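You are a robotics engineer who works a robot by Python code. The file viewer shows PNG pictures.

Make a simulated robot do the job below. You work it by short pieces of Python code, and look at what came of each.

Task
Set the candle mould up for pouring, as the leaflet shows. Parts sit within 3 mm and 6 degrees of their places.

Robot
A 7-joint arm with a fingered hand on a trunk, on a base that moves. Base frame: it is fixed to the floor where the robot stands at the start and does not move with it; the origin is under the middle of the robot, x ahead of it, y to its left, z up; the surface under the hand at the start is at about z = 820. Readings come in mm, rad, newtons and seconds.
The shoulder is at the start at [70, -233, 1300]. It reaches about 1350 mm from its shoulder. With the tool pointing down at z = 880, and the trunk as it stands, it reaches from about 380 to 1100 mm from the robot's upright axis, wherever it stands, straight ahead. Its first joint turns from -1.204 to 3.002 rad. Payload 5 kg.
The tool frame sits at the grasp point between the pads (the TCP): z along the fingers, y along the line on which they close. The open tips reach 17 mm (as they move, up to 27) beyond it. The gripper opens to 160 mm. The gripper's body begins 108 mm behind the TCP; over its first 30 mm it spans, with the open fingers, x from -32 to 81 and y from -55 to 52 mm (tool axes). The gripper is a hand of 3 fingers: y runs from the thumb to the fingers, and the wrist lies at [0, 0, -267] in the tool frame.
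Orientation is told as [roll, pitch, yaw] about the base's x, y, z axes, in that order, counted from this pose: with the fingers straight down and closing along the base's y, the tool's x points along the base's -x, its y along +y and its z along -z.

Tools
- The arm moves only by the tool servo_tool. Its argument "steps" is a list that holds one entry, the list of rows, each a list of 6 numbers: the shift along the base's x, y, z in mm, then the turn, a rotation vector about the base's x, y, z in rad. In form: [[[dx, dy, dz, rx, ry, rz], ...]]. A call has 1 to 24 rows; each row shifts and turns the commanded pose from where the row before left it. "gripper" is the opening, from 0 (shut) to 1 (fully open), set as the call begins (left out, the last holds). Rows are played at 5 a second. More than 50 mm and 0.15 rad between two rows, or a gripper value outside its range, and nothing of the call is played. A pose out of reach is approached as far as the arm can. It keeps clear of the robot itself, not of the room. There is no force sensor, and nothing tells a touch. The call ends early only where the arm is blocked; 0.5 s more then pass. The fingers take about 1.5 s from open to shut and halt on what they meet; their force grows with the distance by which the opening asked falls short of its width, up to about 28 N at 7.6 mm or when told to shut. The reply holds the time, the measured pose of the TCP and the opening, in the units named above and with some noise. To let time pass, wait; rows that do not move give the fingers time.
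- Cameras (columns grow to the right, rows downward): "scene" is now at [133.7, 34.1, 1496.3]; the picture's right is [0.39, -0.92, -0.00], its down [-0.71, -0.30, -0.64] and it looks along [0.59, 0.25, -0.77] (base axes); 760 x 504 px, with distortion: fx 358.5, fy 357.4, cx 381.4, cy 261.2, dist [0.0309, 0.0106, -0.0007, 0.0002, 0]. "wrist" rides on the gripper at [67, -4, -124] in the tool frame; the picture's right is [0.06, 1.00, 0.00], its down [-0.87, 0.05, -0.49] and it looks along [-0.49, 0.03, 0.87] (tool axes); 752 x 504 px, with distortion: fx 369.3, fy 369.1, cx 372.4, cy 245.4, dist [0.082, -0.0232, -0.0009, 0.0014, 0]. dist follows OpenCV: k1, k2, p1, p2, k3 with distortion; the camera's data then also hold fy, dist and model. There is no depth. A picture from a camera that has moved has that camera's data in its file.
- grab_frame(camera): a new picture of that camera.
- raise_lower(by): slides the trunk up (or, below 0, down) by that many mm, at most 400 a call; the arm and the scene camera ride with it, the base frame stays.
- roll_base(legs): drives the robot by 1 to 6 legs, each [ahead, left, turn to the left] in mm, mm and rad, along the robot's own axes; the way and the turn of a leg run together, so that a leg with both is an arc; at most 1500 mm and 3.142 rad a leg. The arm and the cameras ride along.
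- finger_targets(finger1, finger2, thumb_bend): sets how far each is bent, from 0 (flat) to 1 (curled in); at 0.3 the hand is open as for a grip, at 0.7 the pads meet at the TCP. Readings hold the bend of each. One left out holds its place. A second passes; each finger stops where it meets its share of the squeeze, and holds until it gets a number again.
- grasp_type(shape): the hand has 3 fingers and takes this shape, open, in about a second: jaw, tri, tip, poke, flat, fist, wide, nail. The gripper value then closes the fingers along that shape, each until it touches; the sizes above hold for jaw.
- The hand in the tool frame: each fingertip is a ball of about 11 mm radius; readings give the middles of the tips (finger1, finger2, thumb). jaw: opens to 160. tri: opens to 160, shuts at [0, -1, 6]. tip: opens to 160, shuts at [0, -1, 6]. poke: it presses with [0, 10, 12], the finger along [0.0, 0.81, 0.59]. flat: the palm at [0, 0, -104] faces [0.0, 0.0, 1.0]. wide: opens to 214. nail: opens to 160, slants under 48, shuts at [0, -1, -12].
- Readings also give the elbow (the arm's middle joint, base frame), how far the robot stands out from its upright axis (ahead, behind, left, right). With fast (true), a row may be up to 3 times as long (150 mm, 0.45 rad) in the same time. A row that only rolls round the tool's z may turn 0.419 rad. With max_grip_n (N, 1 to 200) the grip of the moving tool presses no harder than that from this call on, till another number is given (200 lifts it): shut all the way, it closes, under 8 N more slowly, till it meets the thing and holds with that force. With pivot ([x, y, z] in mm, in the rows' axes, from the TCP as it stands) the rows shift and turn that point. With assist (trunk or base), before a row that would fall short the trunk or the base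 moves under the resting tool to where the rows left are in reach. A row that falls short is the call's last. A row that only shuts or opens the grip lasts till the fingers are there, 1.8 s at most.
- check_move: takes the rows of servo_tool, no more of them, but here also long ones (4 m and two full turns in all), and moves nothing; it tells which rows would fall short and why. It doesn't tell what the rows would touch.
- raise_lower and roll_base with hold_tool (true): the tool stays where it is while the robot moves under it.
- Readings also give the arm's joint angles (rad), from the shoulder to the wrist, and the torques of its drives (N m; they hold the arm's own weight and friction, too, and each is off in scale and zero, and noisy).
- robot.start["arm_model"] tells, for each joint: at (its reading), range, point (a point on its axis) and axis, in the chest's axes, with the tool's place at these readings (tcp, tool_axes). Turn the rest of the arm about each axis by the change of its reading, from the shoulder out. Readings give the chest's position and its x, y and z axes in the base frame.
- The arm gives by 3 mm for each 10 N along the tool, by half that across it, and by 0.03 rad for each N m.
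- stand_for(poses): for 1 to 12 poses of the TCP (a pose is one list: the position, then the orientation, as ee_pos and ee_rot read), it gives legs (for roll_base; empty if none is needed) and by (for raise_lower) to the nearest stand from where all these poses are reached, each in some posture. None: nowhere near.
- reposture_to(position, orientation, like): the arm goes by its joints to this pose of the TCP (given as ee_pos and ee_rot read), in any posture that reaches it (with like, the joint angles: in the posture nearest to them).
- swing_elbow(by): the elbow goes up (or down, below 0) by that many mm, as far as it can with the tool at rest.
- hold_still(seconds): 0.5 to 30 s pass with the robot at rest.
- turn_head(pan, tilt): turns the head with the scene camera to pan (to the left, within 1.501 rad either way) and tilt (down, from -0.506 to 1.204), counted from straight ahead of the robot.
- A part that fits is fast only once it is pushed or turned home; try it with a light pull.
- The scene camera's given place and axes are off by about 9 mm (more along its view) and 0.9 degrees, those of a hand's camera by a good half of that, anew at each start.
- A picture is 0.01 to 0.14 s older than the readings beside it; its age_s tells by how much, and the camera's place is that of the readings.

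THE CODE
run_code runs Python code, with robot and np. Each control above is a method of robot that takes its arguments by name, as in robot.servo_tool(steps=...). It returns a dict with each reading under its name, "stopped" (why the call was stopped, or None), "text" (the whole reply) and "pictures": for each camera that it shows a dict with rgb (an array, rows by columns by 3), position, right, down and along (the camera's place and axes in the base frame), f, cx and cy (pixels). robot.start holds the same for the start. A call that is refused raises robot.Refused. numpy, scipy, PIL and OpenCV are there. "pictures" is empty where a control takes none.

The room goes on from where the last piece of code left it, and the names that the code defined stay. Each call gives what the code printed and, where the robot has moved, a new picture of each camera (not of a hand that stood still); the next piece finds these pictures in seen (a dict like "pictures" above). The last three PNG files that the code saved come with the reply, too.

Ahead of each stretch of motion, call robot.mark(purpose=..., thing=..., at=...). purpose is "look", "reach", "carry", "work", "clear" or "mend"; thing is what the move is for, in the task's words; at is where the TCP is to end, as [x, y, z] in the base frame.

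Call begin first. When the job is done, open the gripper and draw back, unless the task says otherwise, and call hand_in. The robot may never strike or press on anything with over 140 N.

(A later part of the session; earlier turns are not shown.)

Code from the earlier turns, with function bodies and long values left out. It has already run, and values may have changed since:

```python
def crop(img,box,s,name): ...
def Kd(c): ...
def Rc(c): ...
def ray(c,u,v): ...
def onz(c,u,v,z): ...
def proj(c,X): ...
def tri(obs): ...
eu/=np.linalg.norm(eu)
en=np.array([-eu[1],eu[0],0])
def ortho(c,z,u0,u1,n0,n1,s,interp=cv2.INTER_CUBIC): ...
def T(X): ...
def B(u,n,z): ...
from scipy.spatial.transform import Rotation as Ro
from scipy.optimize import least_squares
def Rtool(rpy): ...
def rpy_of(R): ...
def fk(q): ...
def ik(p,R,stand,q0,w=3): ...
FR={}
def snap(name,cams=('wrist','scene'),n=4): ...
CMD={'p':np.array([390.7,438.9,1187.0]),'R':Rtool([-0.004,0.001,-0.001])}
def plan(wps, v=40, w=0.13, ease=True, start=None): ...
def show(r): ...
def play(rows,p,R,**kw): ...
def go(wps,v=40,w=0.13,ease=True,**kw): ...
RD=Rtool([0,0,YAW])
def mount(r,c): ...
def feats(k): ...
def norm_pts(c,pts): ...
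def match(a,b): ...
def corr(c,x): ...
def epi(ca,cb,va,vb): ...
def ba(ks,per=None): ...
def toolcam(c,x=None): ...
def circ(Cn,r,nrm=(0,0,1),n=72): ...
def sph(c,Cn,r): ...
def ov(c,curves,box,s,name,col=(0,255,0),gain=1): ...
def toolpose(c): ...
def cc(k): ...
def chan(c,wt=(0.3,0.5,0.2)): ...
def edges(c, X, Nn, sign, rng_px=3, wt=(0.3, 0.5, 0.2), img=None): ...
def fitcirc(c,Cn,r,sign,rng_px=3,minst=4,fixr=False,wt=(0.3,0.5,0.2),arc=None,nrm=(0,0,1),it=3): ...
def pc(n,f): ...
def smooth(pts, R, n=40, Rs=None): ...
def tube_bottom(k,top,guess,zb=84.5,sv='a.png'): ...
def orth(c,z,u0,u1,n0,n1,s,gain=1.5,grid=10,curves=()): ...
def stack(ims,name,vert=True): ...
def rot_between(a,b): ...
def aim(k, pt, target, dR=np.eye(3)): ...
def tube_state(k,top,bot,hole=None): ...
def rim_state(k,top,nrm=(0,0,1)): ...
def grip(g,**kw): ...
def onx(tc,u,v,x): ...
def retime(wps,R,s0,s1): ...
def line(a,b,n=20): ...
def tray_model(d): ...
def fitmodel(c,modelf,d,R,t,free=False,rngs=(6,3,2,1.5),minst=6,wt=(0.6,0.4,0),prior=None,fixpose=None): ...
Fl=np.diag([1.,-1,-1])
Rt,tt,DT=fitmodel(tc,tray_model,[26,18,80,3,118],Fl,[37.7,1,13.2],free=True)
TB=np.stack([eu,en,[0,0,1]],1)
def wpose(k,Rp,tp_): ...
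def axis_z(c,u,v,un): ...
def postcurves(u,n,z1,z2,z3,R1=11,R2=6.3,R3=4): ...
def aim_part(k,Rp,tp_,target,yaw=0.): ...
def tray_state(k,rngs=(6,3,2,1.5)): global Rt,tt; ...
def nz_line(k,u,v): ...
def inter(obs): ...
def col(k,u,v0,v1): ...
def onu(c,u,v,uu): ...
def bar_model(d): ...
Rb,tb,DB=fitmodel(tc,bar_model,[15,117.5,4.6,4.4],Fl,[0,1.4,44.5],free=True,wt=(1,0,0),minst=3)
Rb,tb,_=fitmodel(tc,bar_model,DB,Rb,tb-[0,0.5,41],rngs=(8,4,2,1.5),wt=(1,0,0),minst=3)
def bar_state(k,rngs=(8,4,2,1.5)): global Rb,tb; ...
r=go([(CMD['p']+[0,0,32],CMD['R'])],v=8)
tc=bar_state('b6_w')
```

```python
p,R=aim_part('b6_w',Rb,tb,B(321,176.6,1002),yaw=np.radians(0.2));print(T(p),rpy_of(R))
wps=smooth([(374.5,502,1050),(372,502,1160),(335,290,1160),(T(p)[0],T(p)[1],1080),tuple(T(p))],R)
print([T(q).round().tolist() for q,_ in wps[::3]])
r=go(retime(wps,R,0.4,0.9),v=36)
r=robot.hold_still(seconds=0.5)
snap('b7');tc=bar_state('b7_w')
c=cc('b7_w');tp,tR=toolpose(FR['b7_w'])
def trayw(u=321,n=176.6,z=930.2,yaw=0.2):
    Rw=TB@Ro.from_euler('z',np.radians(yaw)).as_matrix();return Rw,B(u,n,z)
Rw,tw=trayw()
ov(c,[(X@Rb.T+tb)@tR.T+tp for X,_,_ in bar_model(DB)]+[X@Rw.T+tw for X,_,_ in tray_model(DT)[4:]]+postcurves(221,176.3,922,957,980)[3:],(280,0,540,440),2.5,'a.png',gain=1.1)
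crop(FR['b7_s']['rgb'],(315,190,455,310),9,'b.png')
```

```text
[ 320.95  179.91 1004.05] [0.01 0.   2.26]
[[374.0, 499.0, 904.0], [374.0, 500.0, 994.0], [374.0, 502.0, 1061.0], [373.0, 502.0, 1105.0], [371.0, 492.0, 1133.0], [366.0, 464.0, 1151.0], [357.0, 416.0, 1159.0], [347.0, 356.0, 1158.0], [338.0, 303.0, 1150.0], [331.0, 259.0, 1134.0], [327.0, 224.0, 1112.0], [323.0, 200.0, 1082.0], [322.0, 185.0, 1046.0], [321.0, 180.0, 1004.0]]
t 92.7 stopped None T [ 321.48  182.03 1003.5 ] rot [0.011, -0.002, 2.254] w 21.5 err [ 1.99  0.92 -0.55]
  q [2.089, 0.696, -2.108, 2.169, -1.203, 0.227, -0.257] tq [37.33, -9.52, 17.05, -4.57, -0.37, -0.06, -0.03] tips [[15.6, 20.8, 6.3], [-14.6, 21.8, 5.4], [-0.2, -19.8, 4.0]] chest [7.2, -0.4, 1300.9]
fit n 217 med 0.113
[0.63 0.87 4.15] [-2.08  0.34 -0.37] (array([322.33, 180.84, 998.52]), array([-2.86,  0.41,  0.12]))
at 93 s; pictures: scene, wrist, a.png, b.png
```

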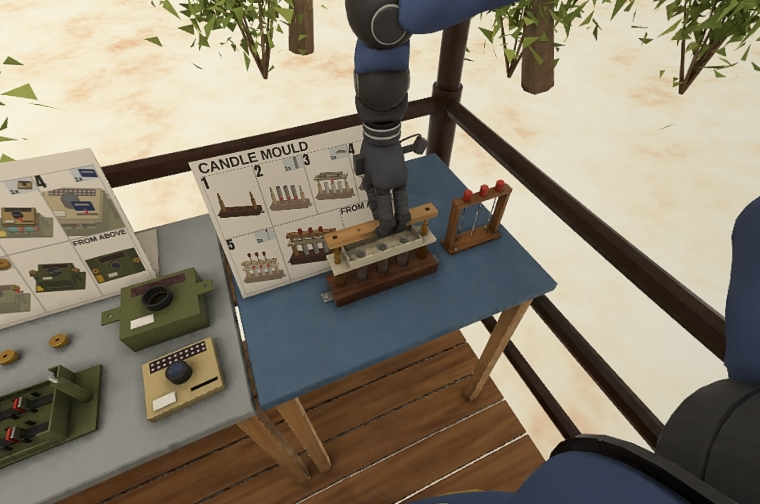

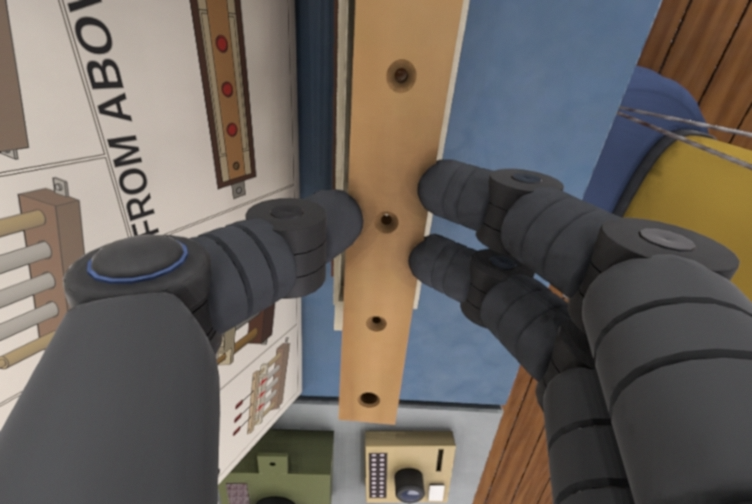

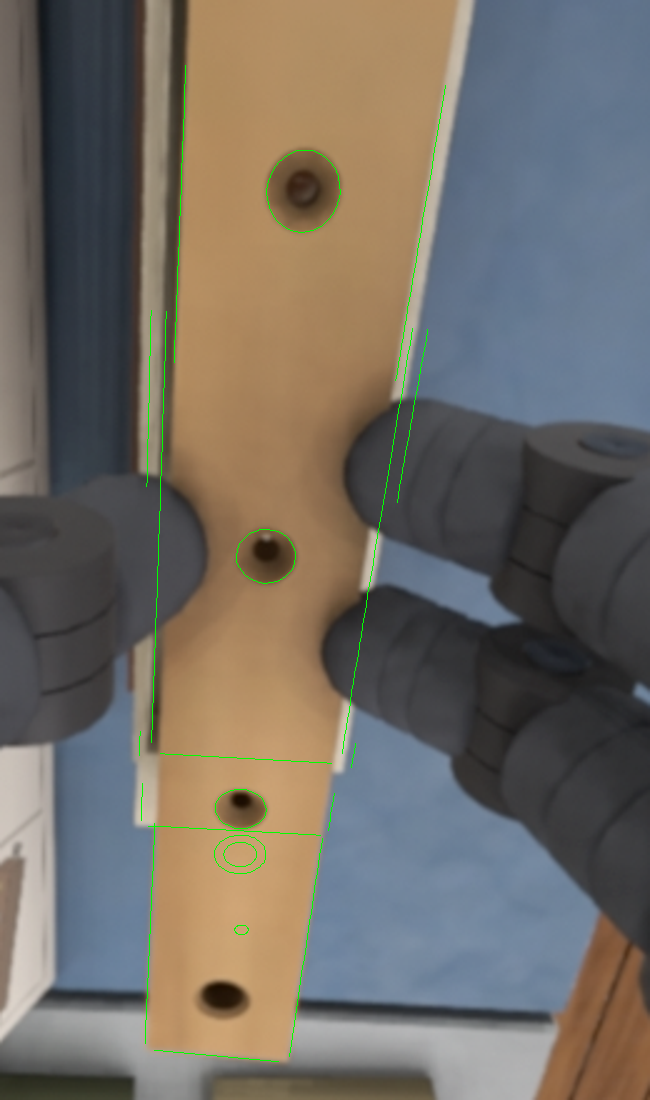

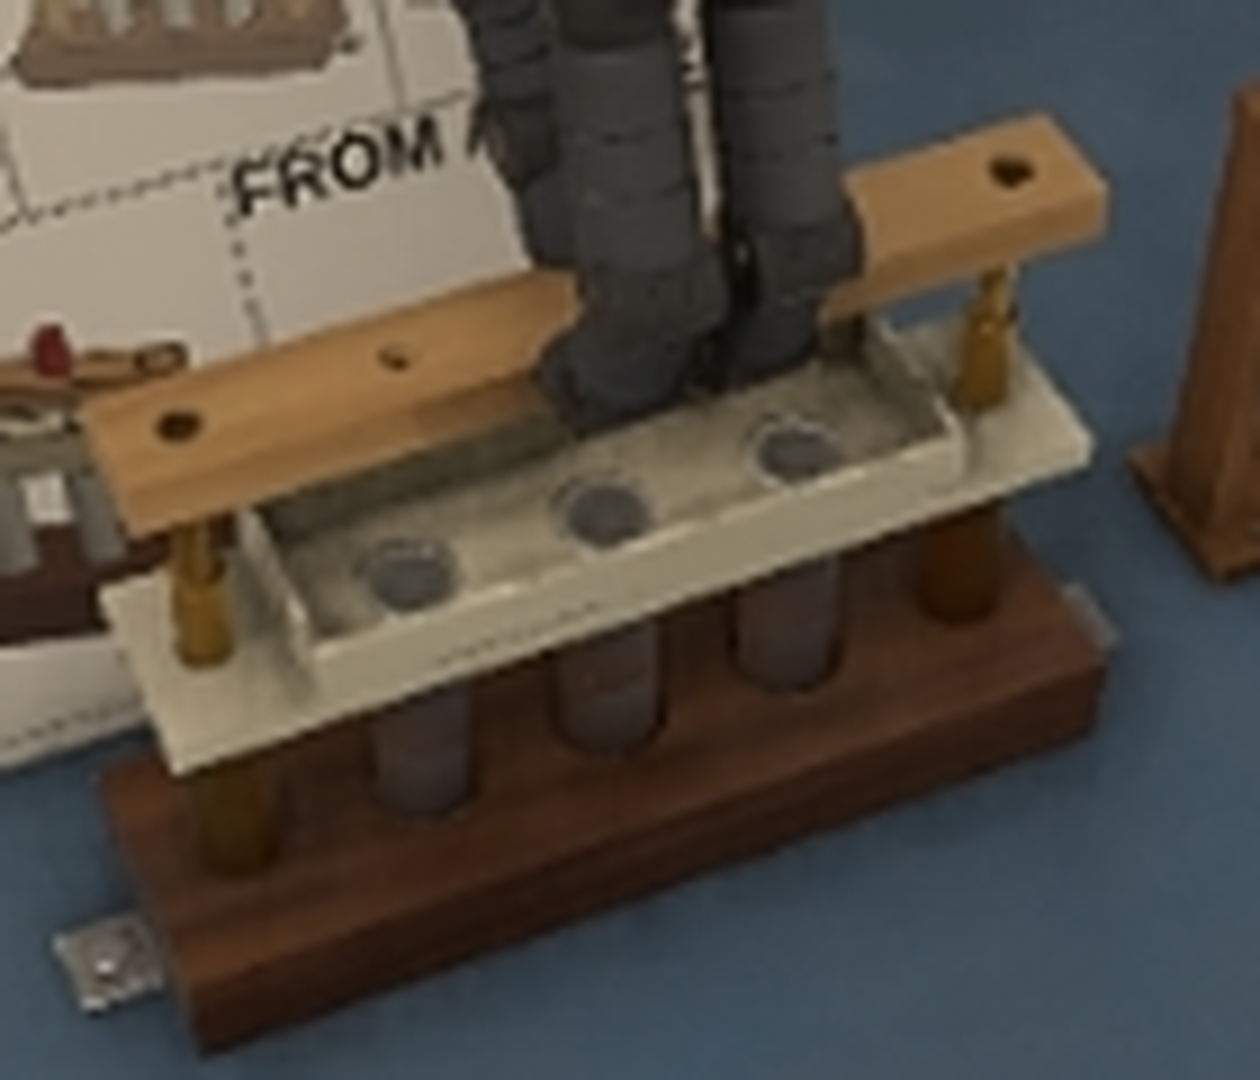

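```python
def fit_planar(c,M,R,t,rngs=(5,3,1.5),minst=5,wt=(0.3,0.5,0.2),dof=(0,1,5)):
    g=chan(c,wt)
    for rg in rngs:
        obs=[]
        for X,N,sg in M:
            e,n,st=edges(c,X@R.T+t,N@R.T,sg,rg,img=g);obs.append((e,n,st>minst))
        def mk(x):
            y=np.zeros(6);y[list(dof)]=x
            return Ro.from_rotvec(TB@y[3:]/100).as_matrix()@R,t+TB@y[:3]
        def f(x):
            Rn,tn=mk(x)
            return np.r_[np.concatenate([((proj(c,X@Rn.T+tn)-e)*n).sum(1)[ok] for (X,_,_),(e,n,ok) in zip(M,obs)]),0.02*x]
        s=least_squares(f,np.zeros(len(dof)),loss='cauchy',f_scale=0.4);R,t=mk(s.x)
    print('planar n',len(s.fun),'med',round(float(np.median(np.abs(s.fun))),2),T(t),Ro.from_matrix(TB.T@R).as_rotvec()*57.3)
    return R,t
def Lm(a,b,nr,sg,n=12): return (line(a,b,n),np.tile(np.array(nr,float),(n,1)),sg)
hw,wh,wl,wt_,pl=DT
MT=[Lm([-5,hw,wh],[70,hw,wh],[0,1,0],-1,25),Lm([-79,hw,wh],[-68,hw,wh],[0,1,0],-1,6),Lm([15,-hw,wh],[70,-hw,wh],[0,-1,0],-1,25),Lm([-80,-hw,wh],[-66,-hw,wh],[0,-1,0],-1,8),
    Lm([-115,hw,0],[-103,hw,0],[0,1,0],-1,8),Lm([-pl,hw-3.5,0],[-pl,hw-1,0],[-1,0,0],-1,6),Lm([-wl,-hw+0.8,wh],[-wl,-hw+2,wh],[-1,0,0],-1,4)]
Rw2,tw2=fit_planar(c,MT,Rw,tw+1.5*en)
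def bar_state(k,rngs=(4,2,1.5)):
    global Rb,tb
    tc=toolcam(FR[k])
    Rb,tb,_=fitmodel(tc,bar_model,DB,Rb,tb,rngs=rngs,wt=(1,0,-1),minst=3)
    print(tb,Ro.from_matrix(Fl.T@Rb).as_rotvec()*57.3,wpose(k,Rb,tb))
    return tc
bar_state('b6_w');bar_state('b7_w')
ov(c,[(X@Rb.T+tb)@tR.T+tp for X,_,_ in bar_model(DB)]+[X@Rw2.T+tw2 for X,_,_ in MT],(310,200,450,440),5,'a.png',gain=1.1);
```

```text
planar n 85 med 0.2 [320.95 178.52 930.2 ] [0.   0.   0.31]
fit n 241 med 0.184
[0.81 1.42 3.74] [ 0.71 -0.04 -0.22] (array([374.64, 494.39, 866.95]), array([ 0.4 ,  0.25, -2.14]))
fit n 229 med 0.184
[0.44 0.83 4.84] [-2.3   0.59 -0.32] (array([322.14, 180.88, 997.83]), array([-3.08,  0.66,  0.16]))
at 93 s; pictures: a.png
```

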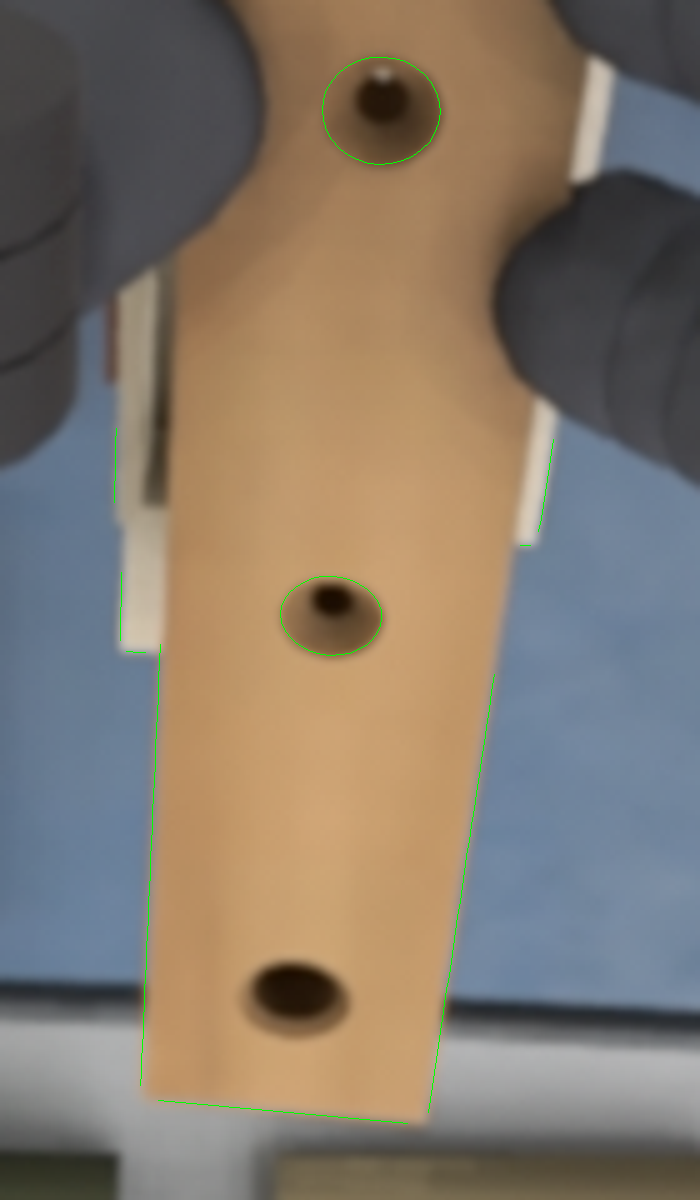

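```python
bar_state('b7_w')
p,R=aim_part('b7_w',Rb,tb-[0,0,0.4],B(321,178.6,997),yaw=np.radians(0.3))
r=go([(p,R),(p+[0,0,-5],R)],v=3,w=0.03)
snap('b8');tc=bar_state('b8_w')
c=cc('b8_w');tp,tR=toolpose(FR['b8_w'])
Rw2,tw2=fit_planar(c,MT,Rw2,tw2)
ov(c,[(X@Rb.T+tb)@tR.T+tp for X,_,_ in bar_model(DB)]+[X@Rw2.T+tw2 for X,_,_ in MT],(280,0,540,440),2.5,'a.png',gain=1.1)
crop(FR['b8_s']['rgb'],(315,190,455,310),9,'b.png')
```

```text
fit n 232 med 0.199
[0.43 0.83 4.83] [-2.28  0.59 -0.32] (array([322.12, 180.87, 997.84]), array([-3.06,  0.65,  0.17]))
t 94.7 stopped None T [319.81 178.37 997.3 ] rot [-0.044, 0.011, 2.255] w 21.5 err [ 0.79  0.58 -0.55]
  q [2.087, 0.7, -2.107, 2.213, -1.197, 0.152, -0.218] tq [38.41, -10.39, 16.38, -5.29, -0.15, -0.02, -0.17] tips [[15.6, 20.8, 6.3], [-14.6, 21.8, 5.4], [-0.2, -19.8, 4.0]] chest [7.1, -0.3, 1300.9]
fit n 221 med 0.192
[0.58 0.85 4.73] [-2.09  0.53 -0.31] (array([320.62, 176.42, 992.31]), array([ 0.35, -0.23,  0.22]))
planar n 84 med 0.21 [321.45 177.28 930.2 ] [0.   0.   0.37]
at 95 s; pictures: scene, wrist, a.png, b.png
```

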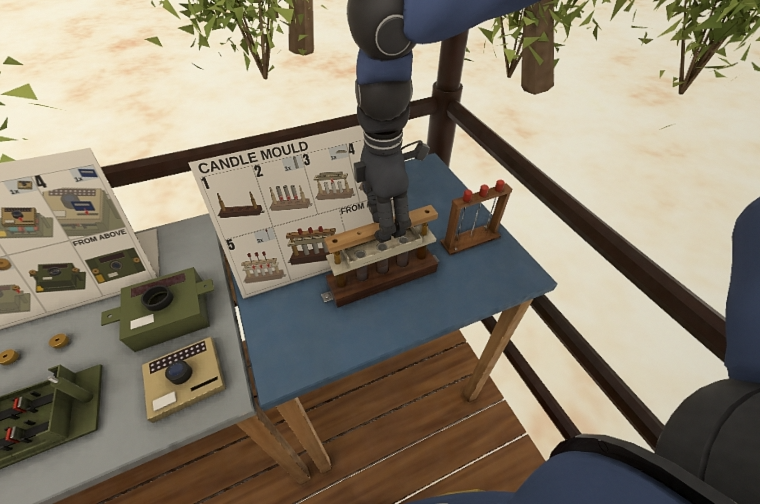

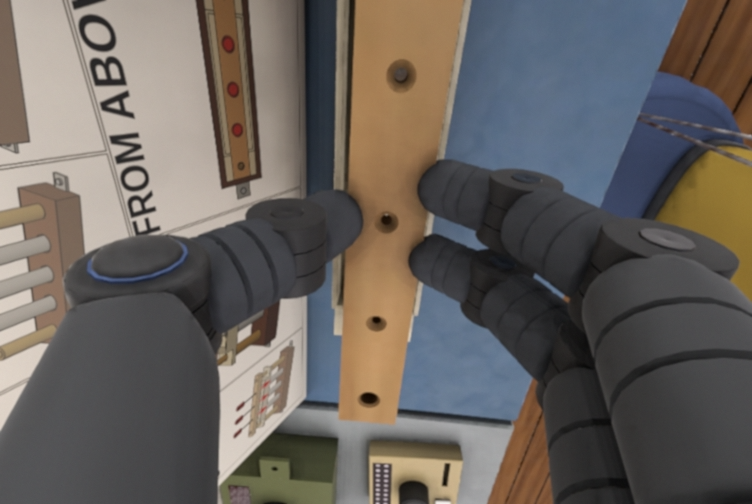

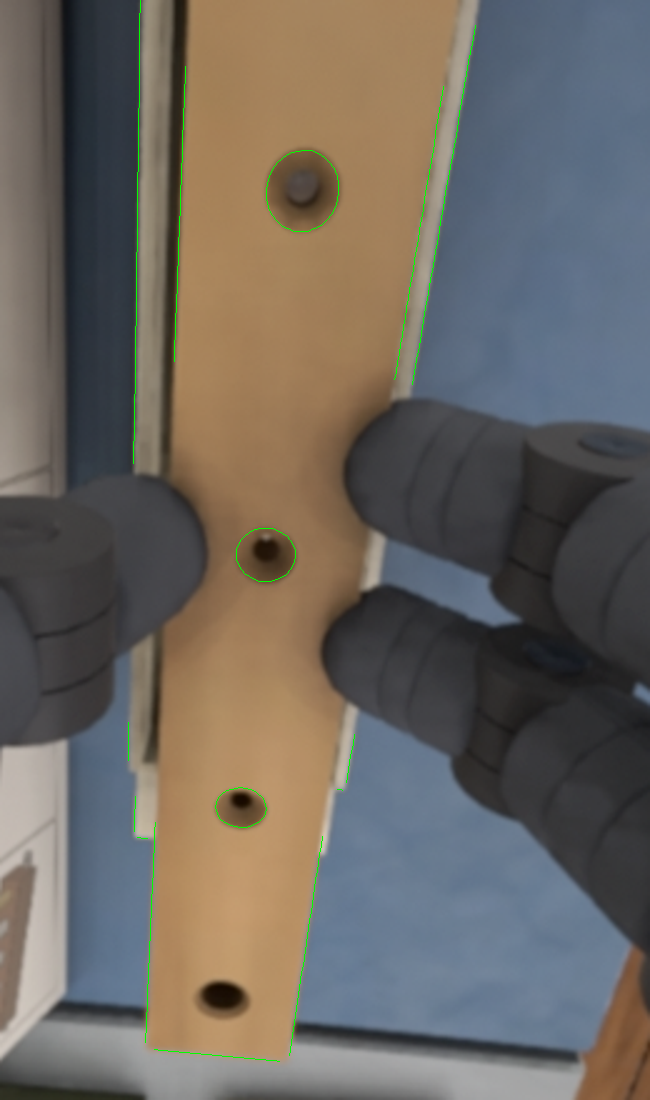

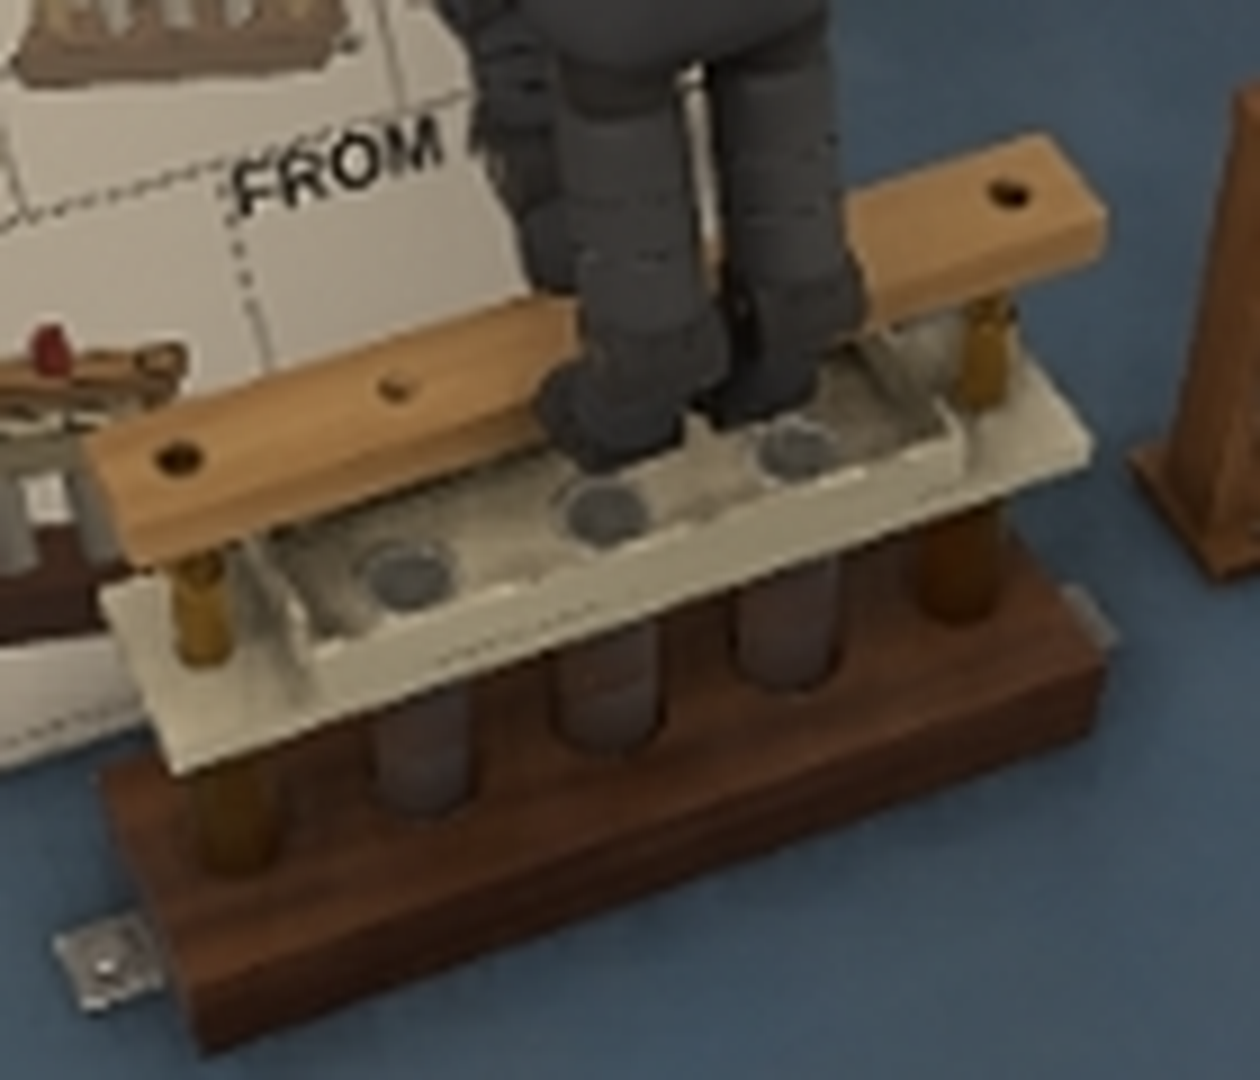

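```python
p1=CMD['p']+0.5*eu+0.5*en+[0,0,-2]
r=go([(p1,CMD['R']),(p1+[0,0,-16],CMD['R'])],v=3)
snap('b9');tc=bar_state('b9_w')
c=cc('b9_w');tp,tR=toolpose(FR['b9_w'])
crop(FR['b9_w']['rgb'],(300,280,460,460),5,'a.png')
crop(FR['b9_s']['rgb'],(315,190,455,310),9,'b.png')
```

```text
t 96.7 stopped None T [320.04 178.96 978.7 ] rot [-0.043, 0.012, 2.256] w 21.4 err [ 0.69  0.86 -1.15]
  q [2.058, 0.698, -2.115, 2.208, -1.187, 0.12, -0.222] tq [37.91, -8.02, 17.31, -5.94, -0.61, -0.66, -0.23] tips [[15.6, 20.8, 6.3], [-14.6, 21.8, 5.4], [-0.2, -19.8, 4.0]] chest [6.9, -0.4, 1300.9]
fit n 231 med 0.199
[0.57 0.86 4.35] [-2.55  0.76 -0.23] (array([320.63, 177.72, 977.54]), array([-0.16,  0.13,  0.25]))
at 97 s; pictures: scene, wrist, a.png, b.png
```

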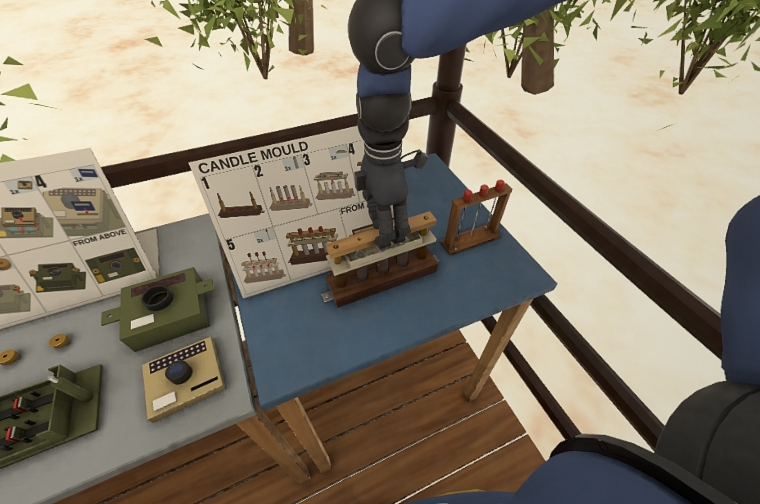

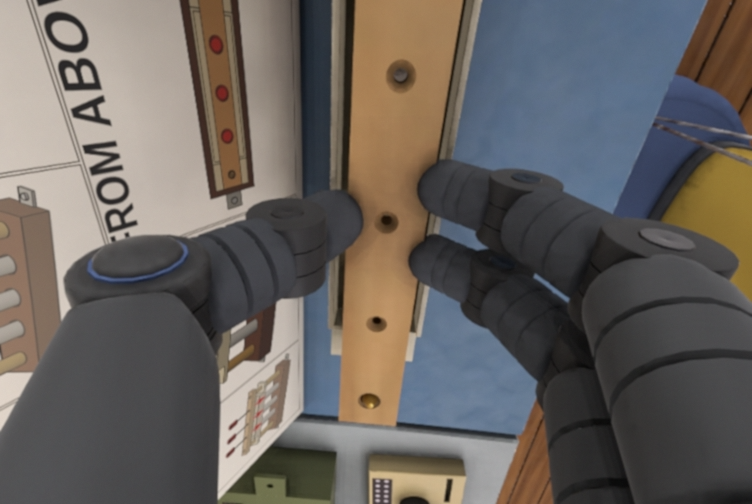

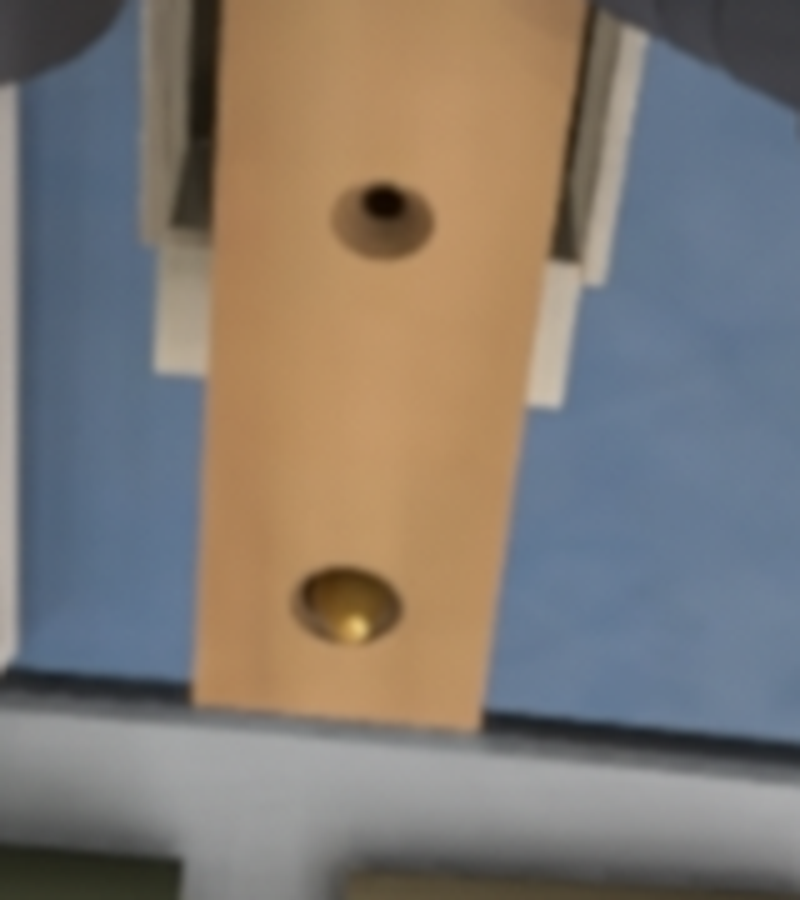

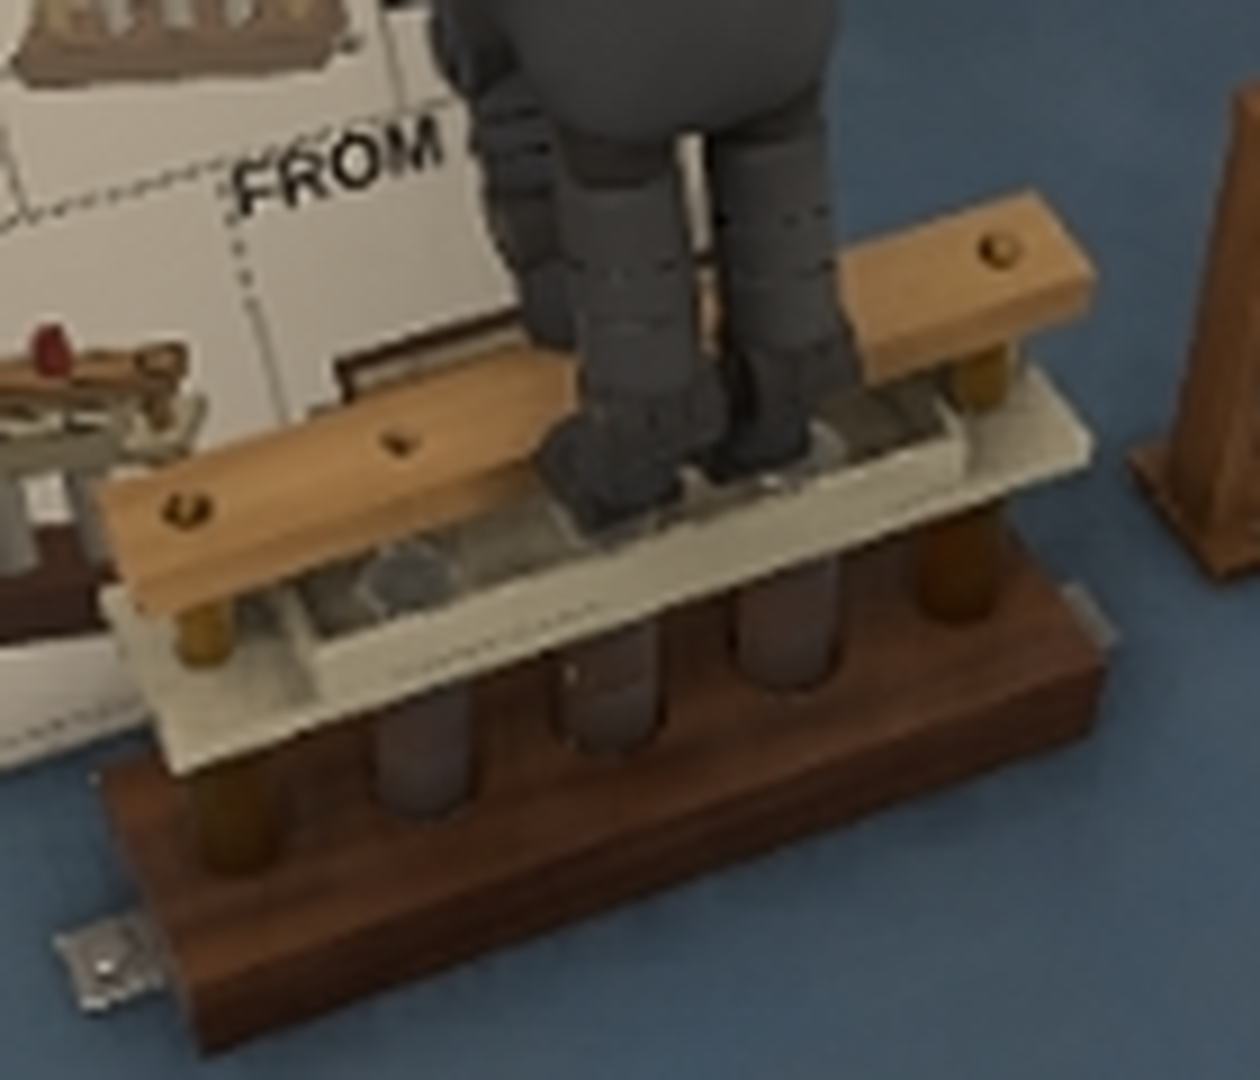

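```python
r=go([(CMD['p']+[0,0,-7],CMD['R'])],v=2.5)
snap('b10');tc=bar_state('b10_w')
crop(FR['b10_w']['rgb'],(300,280,460,460),5,'a.png')
crop(FR['b10_s']['rgb'],(315,190,455,310),9,'b.png')
# pins in the rack
c=cc('h1_w');cs=cc('b10_s')
for n,a,b in [('pin1 top',(250.5,405),(468,191.5))]:
    X,e=tri([(c,*a),(cs,*b)]);print(n,T(X),e)
crop(FR['b10_s']['rgb'],(435,170,525,260),10,'c.png')
```

```text
t 97.6 stopped None T [320.58 177.88 974.3 ] rot [-0.043, 0.011, 2.255] w 21.4 err [ 0.19 -0.24  1.45]
  q [2.049, 0.698, -2.117, 2.208, -1.183, 0.11, -0.22] tq [34.36, -8.19, 15.68, -3.67, -0.09, 0.18, -0.06] tips [[15.6, 20.8, 6.3], [-14.5, 21.2, 4.9], [-0.2, -19.8, 4.0]] chest [7.0, -0.4, 1301.0]
fit n 236 med 0.209
[0.76 0.67 3.98] [-2.46  0.84 -0.24] (array([320.19, 177.33, 970.21]), array([-0.04,  0.13,  0.15]))
pin1 top [532.66 194.94 994.68] [0.6, 0.6]
at 98 s; pictures: scene, wrist, a.png, b.png, c.png
```

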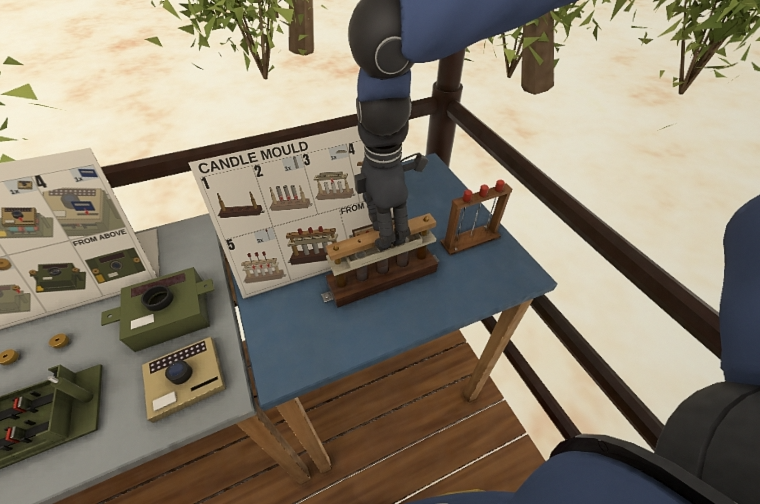

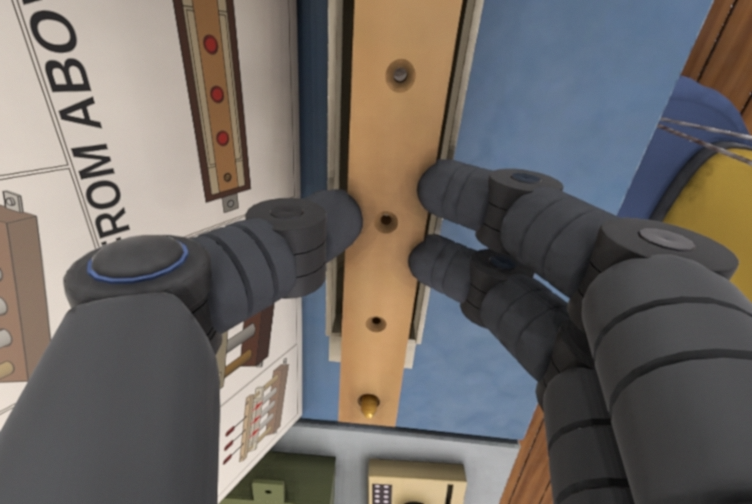

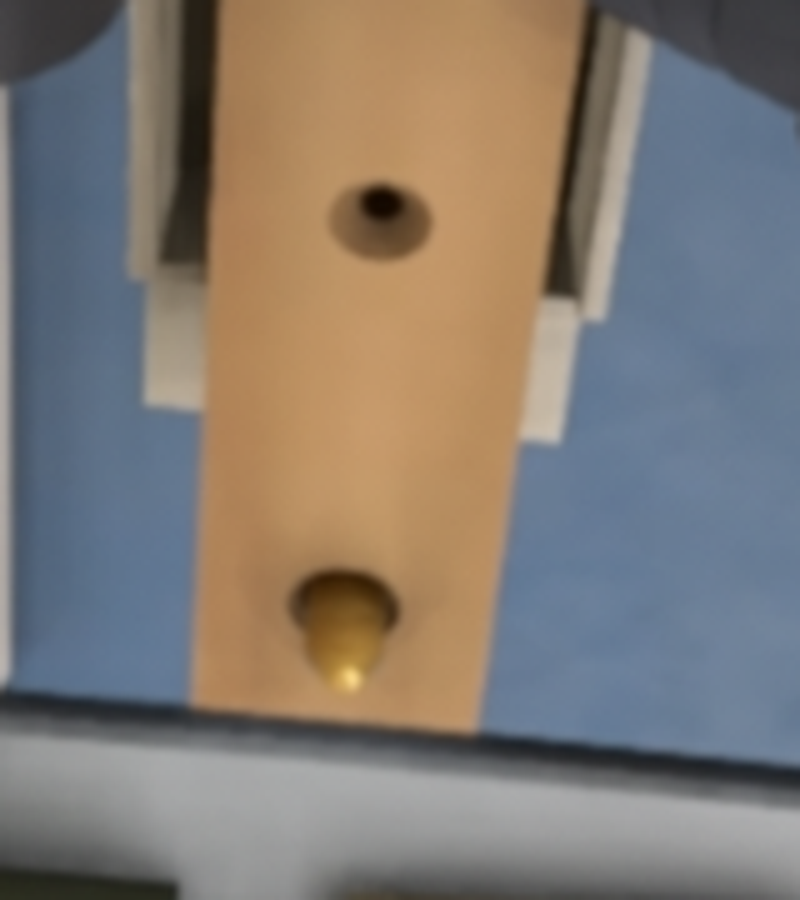

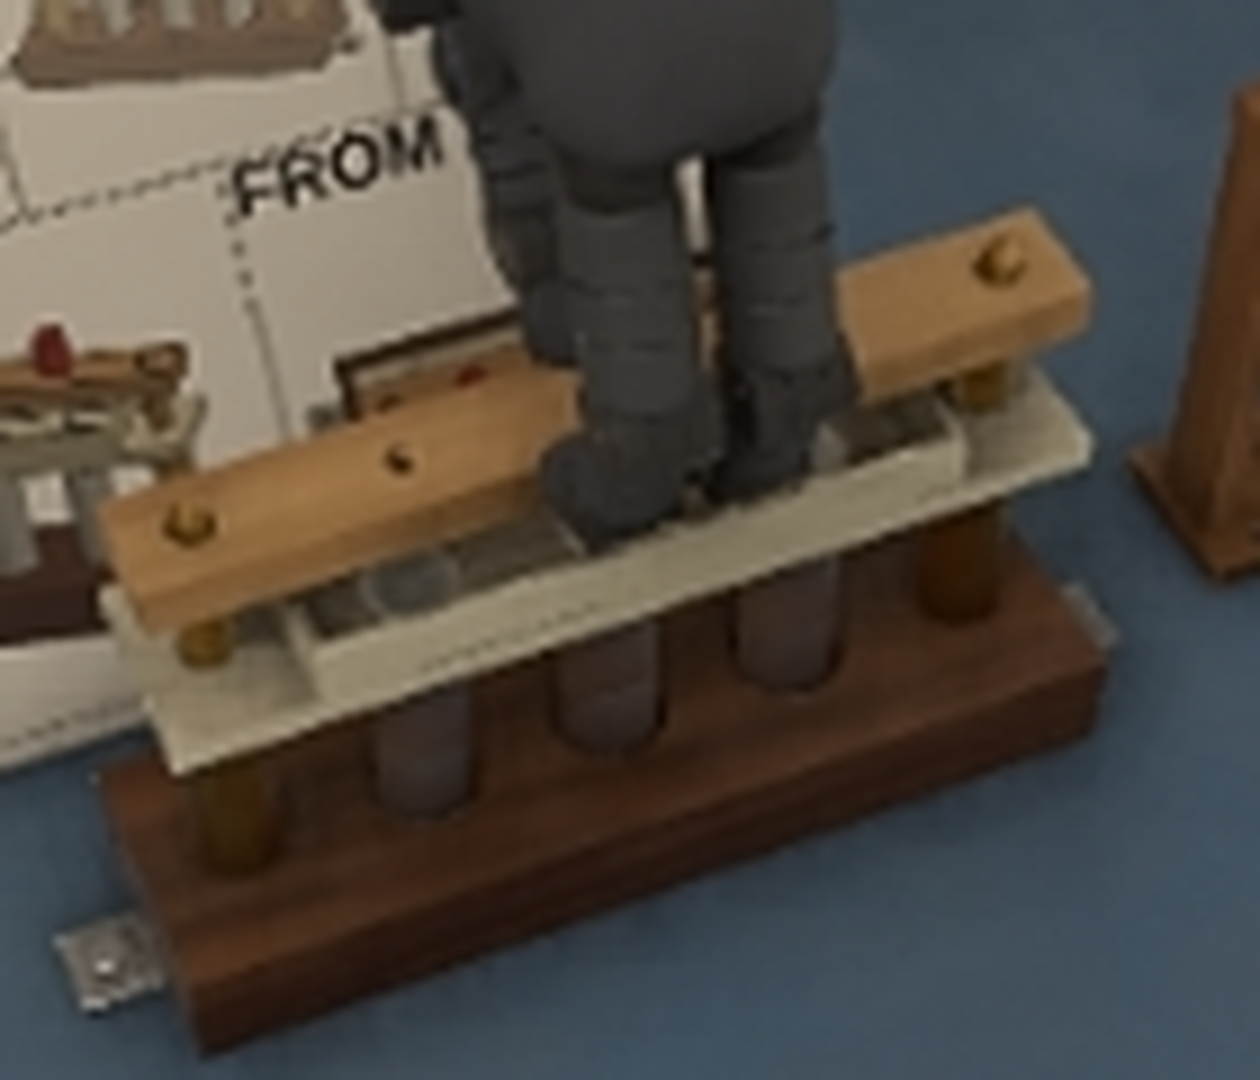

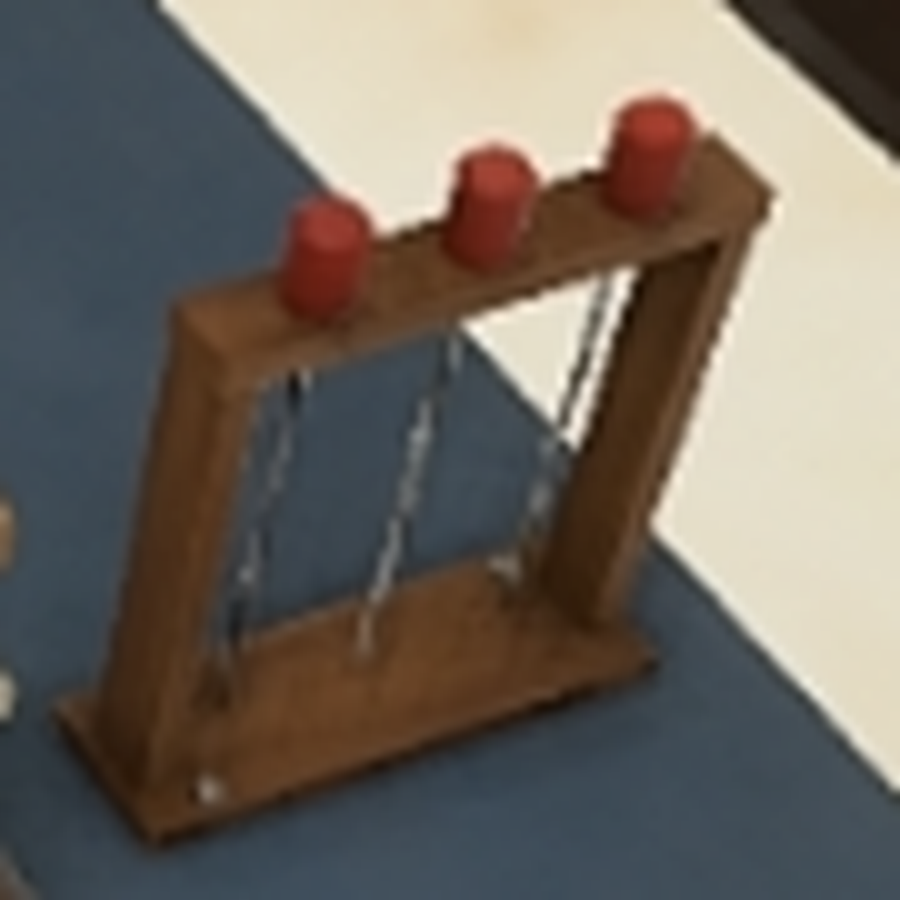

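```python
robot.mark(purpose="clear",thing="wick bar",at=B(321,178,1020).tolist())
grip(0.28)
robot.mark(purpose="reach",thing="wick pin",at=B(533,197,992).tolist())
wps=smooth([(320.5,178,1030),(400,185,1055),(533,197,1050)],RD)
r=go(retime(wps,RD,0.15,0.9),v=36)
r=robot.grasp_type(shape='tri');show(r)
snap('p1')
c=cc('p1_w');tp,tR=toolpose(FR['p1_w']);print('tool',T(tp),rpy_of(tR)*1000)
crop(c['rgb'],(300,0,480,330),3.5,'a.png')
crop(FR['p1_s']['rgb'],(315,190,455,310),9,'b.png')
```

```text
t 98.7 stopped None T [320.19 179.48 973.9 ] rot [-0.043, 0.011, 2.255] w 45.7 err [1.19 1.06 1.05]
  q [2.047, 0.696, -2.117, 2.208, -1.183, 0.108, -0.22] tq [38.4, -6.31, 16.27, -4.34, -0.16, -0.22, 0.1] tips [[15.2, 33.3, 5.8], [-15.4, 33.4, 6.3], [0.5, -34.3, 4.8]] chest [7.1, -0.4, 1300.9]
t 101.1 stopped None T [ 531.38  197.64 1049.5 ] rot [0.002, -0.001, 2.245] w 45.7 err [-0.52  1.66 -0.5 ]
  q [2.243, 0.988, -2.227, 2.026, -1.354, 0.279, -0.703] tq [32.43, -17.59, 18.4, -5.94, -0.06, -0.25, 0.05] tips [[15.2, 33.3, 5.8], [-15.4, 33.4, 6.3], [0.5, -34.3, 4.8]] chest [7.7, -2.7, 1298.6]
t 102.0 stopped None T [ 531.79  197.18 1049.1 ] rot [0.004, -0.002, 2.245] w 158.8 err [-0.62  1.06 -0.9 ]
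  q [2.243, 0.99, -2.227, 2.025, -1.354, 0.281, -0.703] tq [31.88, -19.27, 18.95, -5.57, -0.26, -0.16, -0.1] tips [[14.6, 87.6, 7.2], [-15.3, 87.9, 6.9], [-0.3, -90.6, 6.4]] chest [7.8, -3.0, 1298.6]
tool [ 532.66  197.52 1050.47] [   7.65   -2.01 2246.21]
at 102 s; pictures: scene, wrist, a.png, b.png
```

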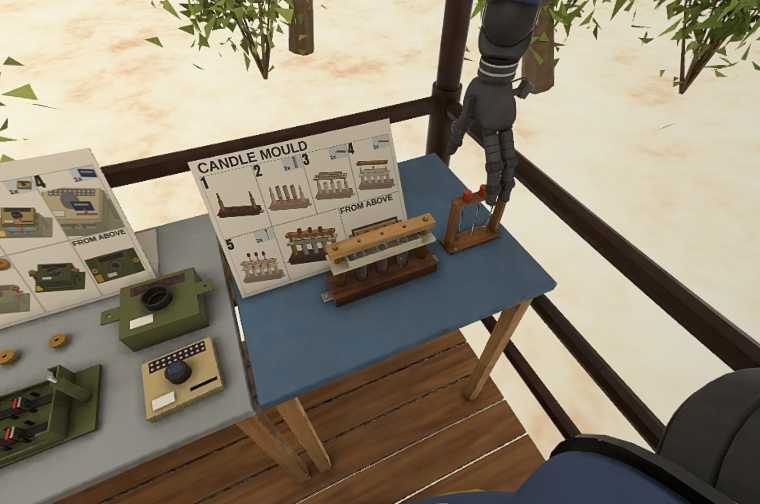

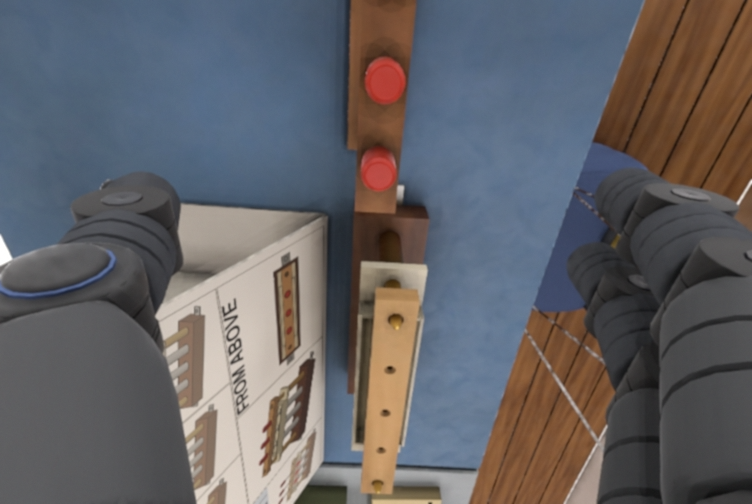

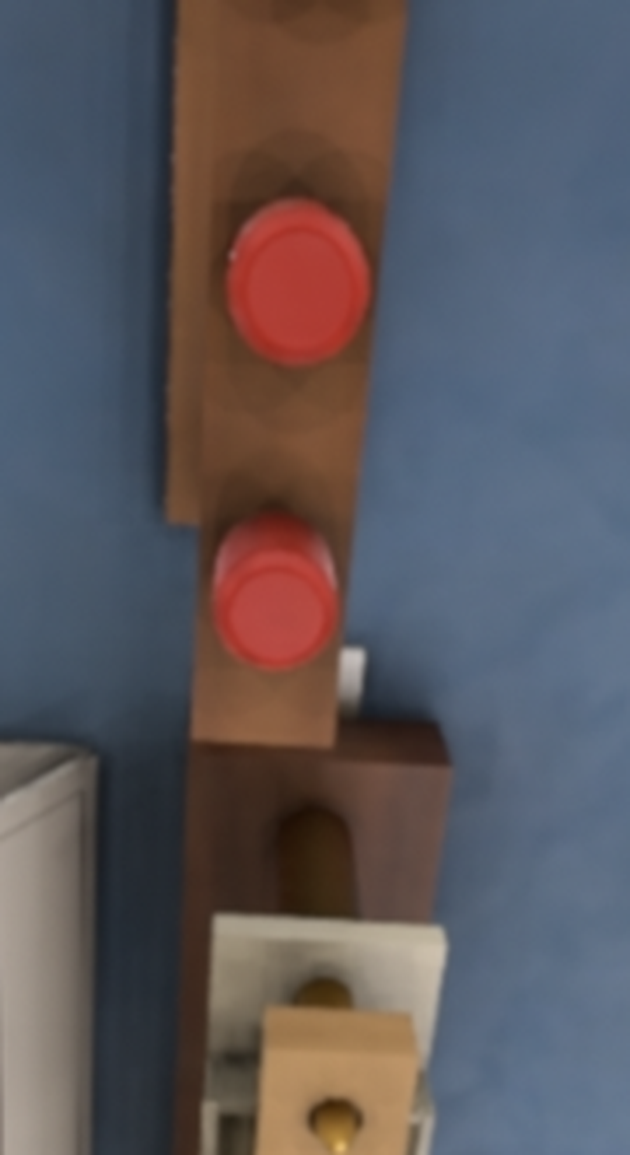

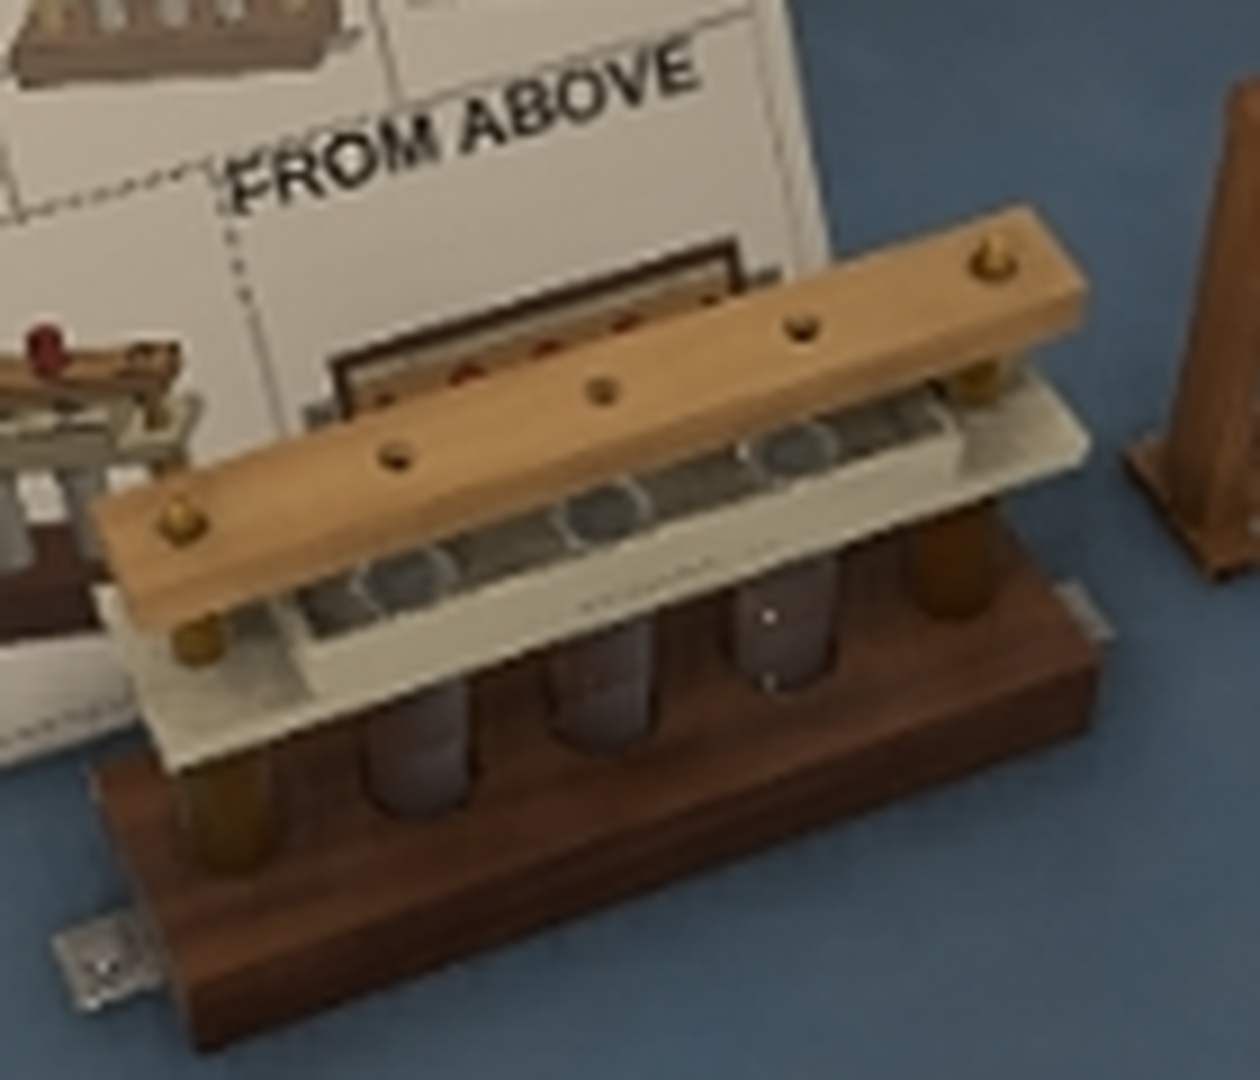

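```python
c=cc('p1_w')
X,e=tri([(c,378,174.5),(cc('h1_w'),250,405.5),(cc('p1_s'),467.3,191.7)]);print(T(X),e)
RW=(1,-1.2,0)
for px in [(378,172.5),(385,81)]:
    X0=onz(c,*px,993)
    pc('outer',fitcirc(c,X0,9,-1,rng_px=3,wt=RW,arc=(lambda d:d@eu<2) if px[1]>100 else None))
print('rack top corners',T(onz(c,355,211.5,972)),T(onz(c,395.5,213,972)))
ch=cc('h1_w');X,e=tri([(c,395.3,213),(ch,338,368)]);print('rack corner',T(X),e)
X,e=tri([(c,355,211.3),(ch,317,401)]);print('rack corner',T(X),e)
```

```text
[533.2  198.08 991.75] [1.0, 1.0, 1.4]
outer [534.18 198.86 993.  ] r 8.94 n 43 res 0.06
outer [575.97 199.06 993.  ] r 8.96 n 73 res 0.09
rack top corners [503.   210.36 972.  ] [503.56 186.24 972.  ]
rack corner [502.56 186.22 970.56] [0.3, 0.3]
rack corner [502.09 210.42 970.51] [0.3, 0.3]
at 102 s; pictures: none, as the robot has not moved
```

```python
r=go([(B(534,199,1018),RD)],v=7,gripper=0.22)
snap('p2')
c=cc('p2_w');tp,tR=toolpose(FR['p2_w']);print('tool',T(tp),rpy_of(tR)*1000)
f=fitcirc(c,B(534,198.8,991.5),9,-1,rng_px=5,wt=RW,arc=lambda d:d@eu<2,fixr=True);pc('head',f);print(tR.T@(f[0]-tp))
```

```text
t 103.7 stopped None T [ 534.57  198.41 1017.4 ] rot [0.004, -0.002, 2.245] w 64.9 err [-0.1  -0.82 -0.6 ]
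  q [2.194, 0.995, -2.232, 2.025, -1.325, 0.237, -0.703] tq [33.04, -16.8, 19.0, -5.83, -0.22, -0.17, 0.07] tips [[14.8, 38.7, 7.3], [-14.8, 35.3, 5.7], [-0.1, -50.8, 4.8]] chest [7.9, -2.9, 1298.6]
tool [ 533.91  197.19 1018.52] [   8.83   -2.66 2247.46]
head [533.22 197.39 991.5 ] r 9.00 n 43 res 0.08
[-0.62 -0.43 27.02]
at 104 s; pictures: scene, wrist
```

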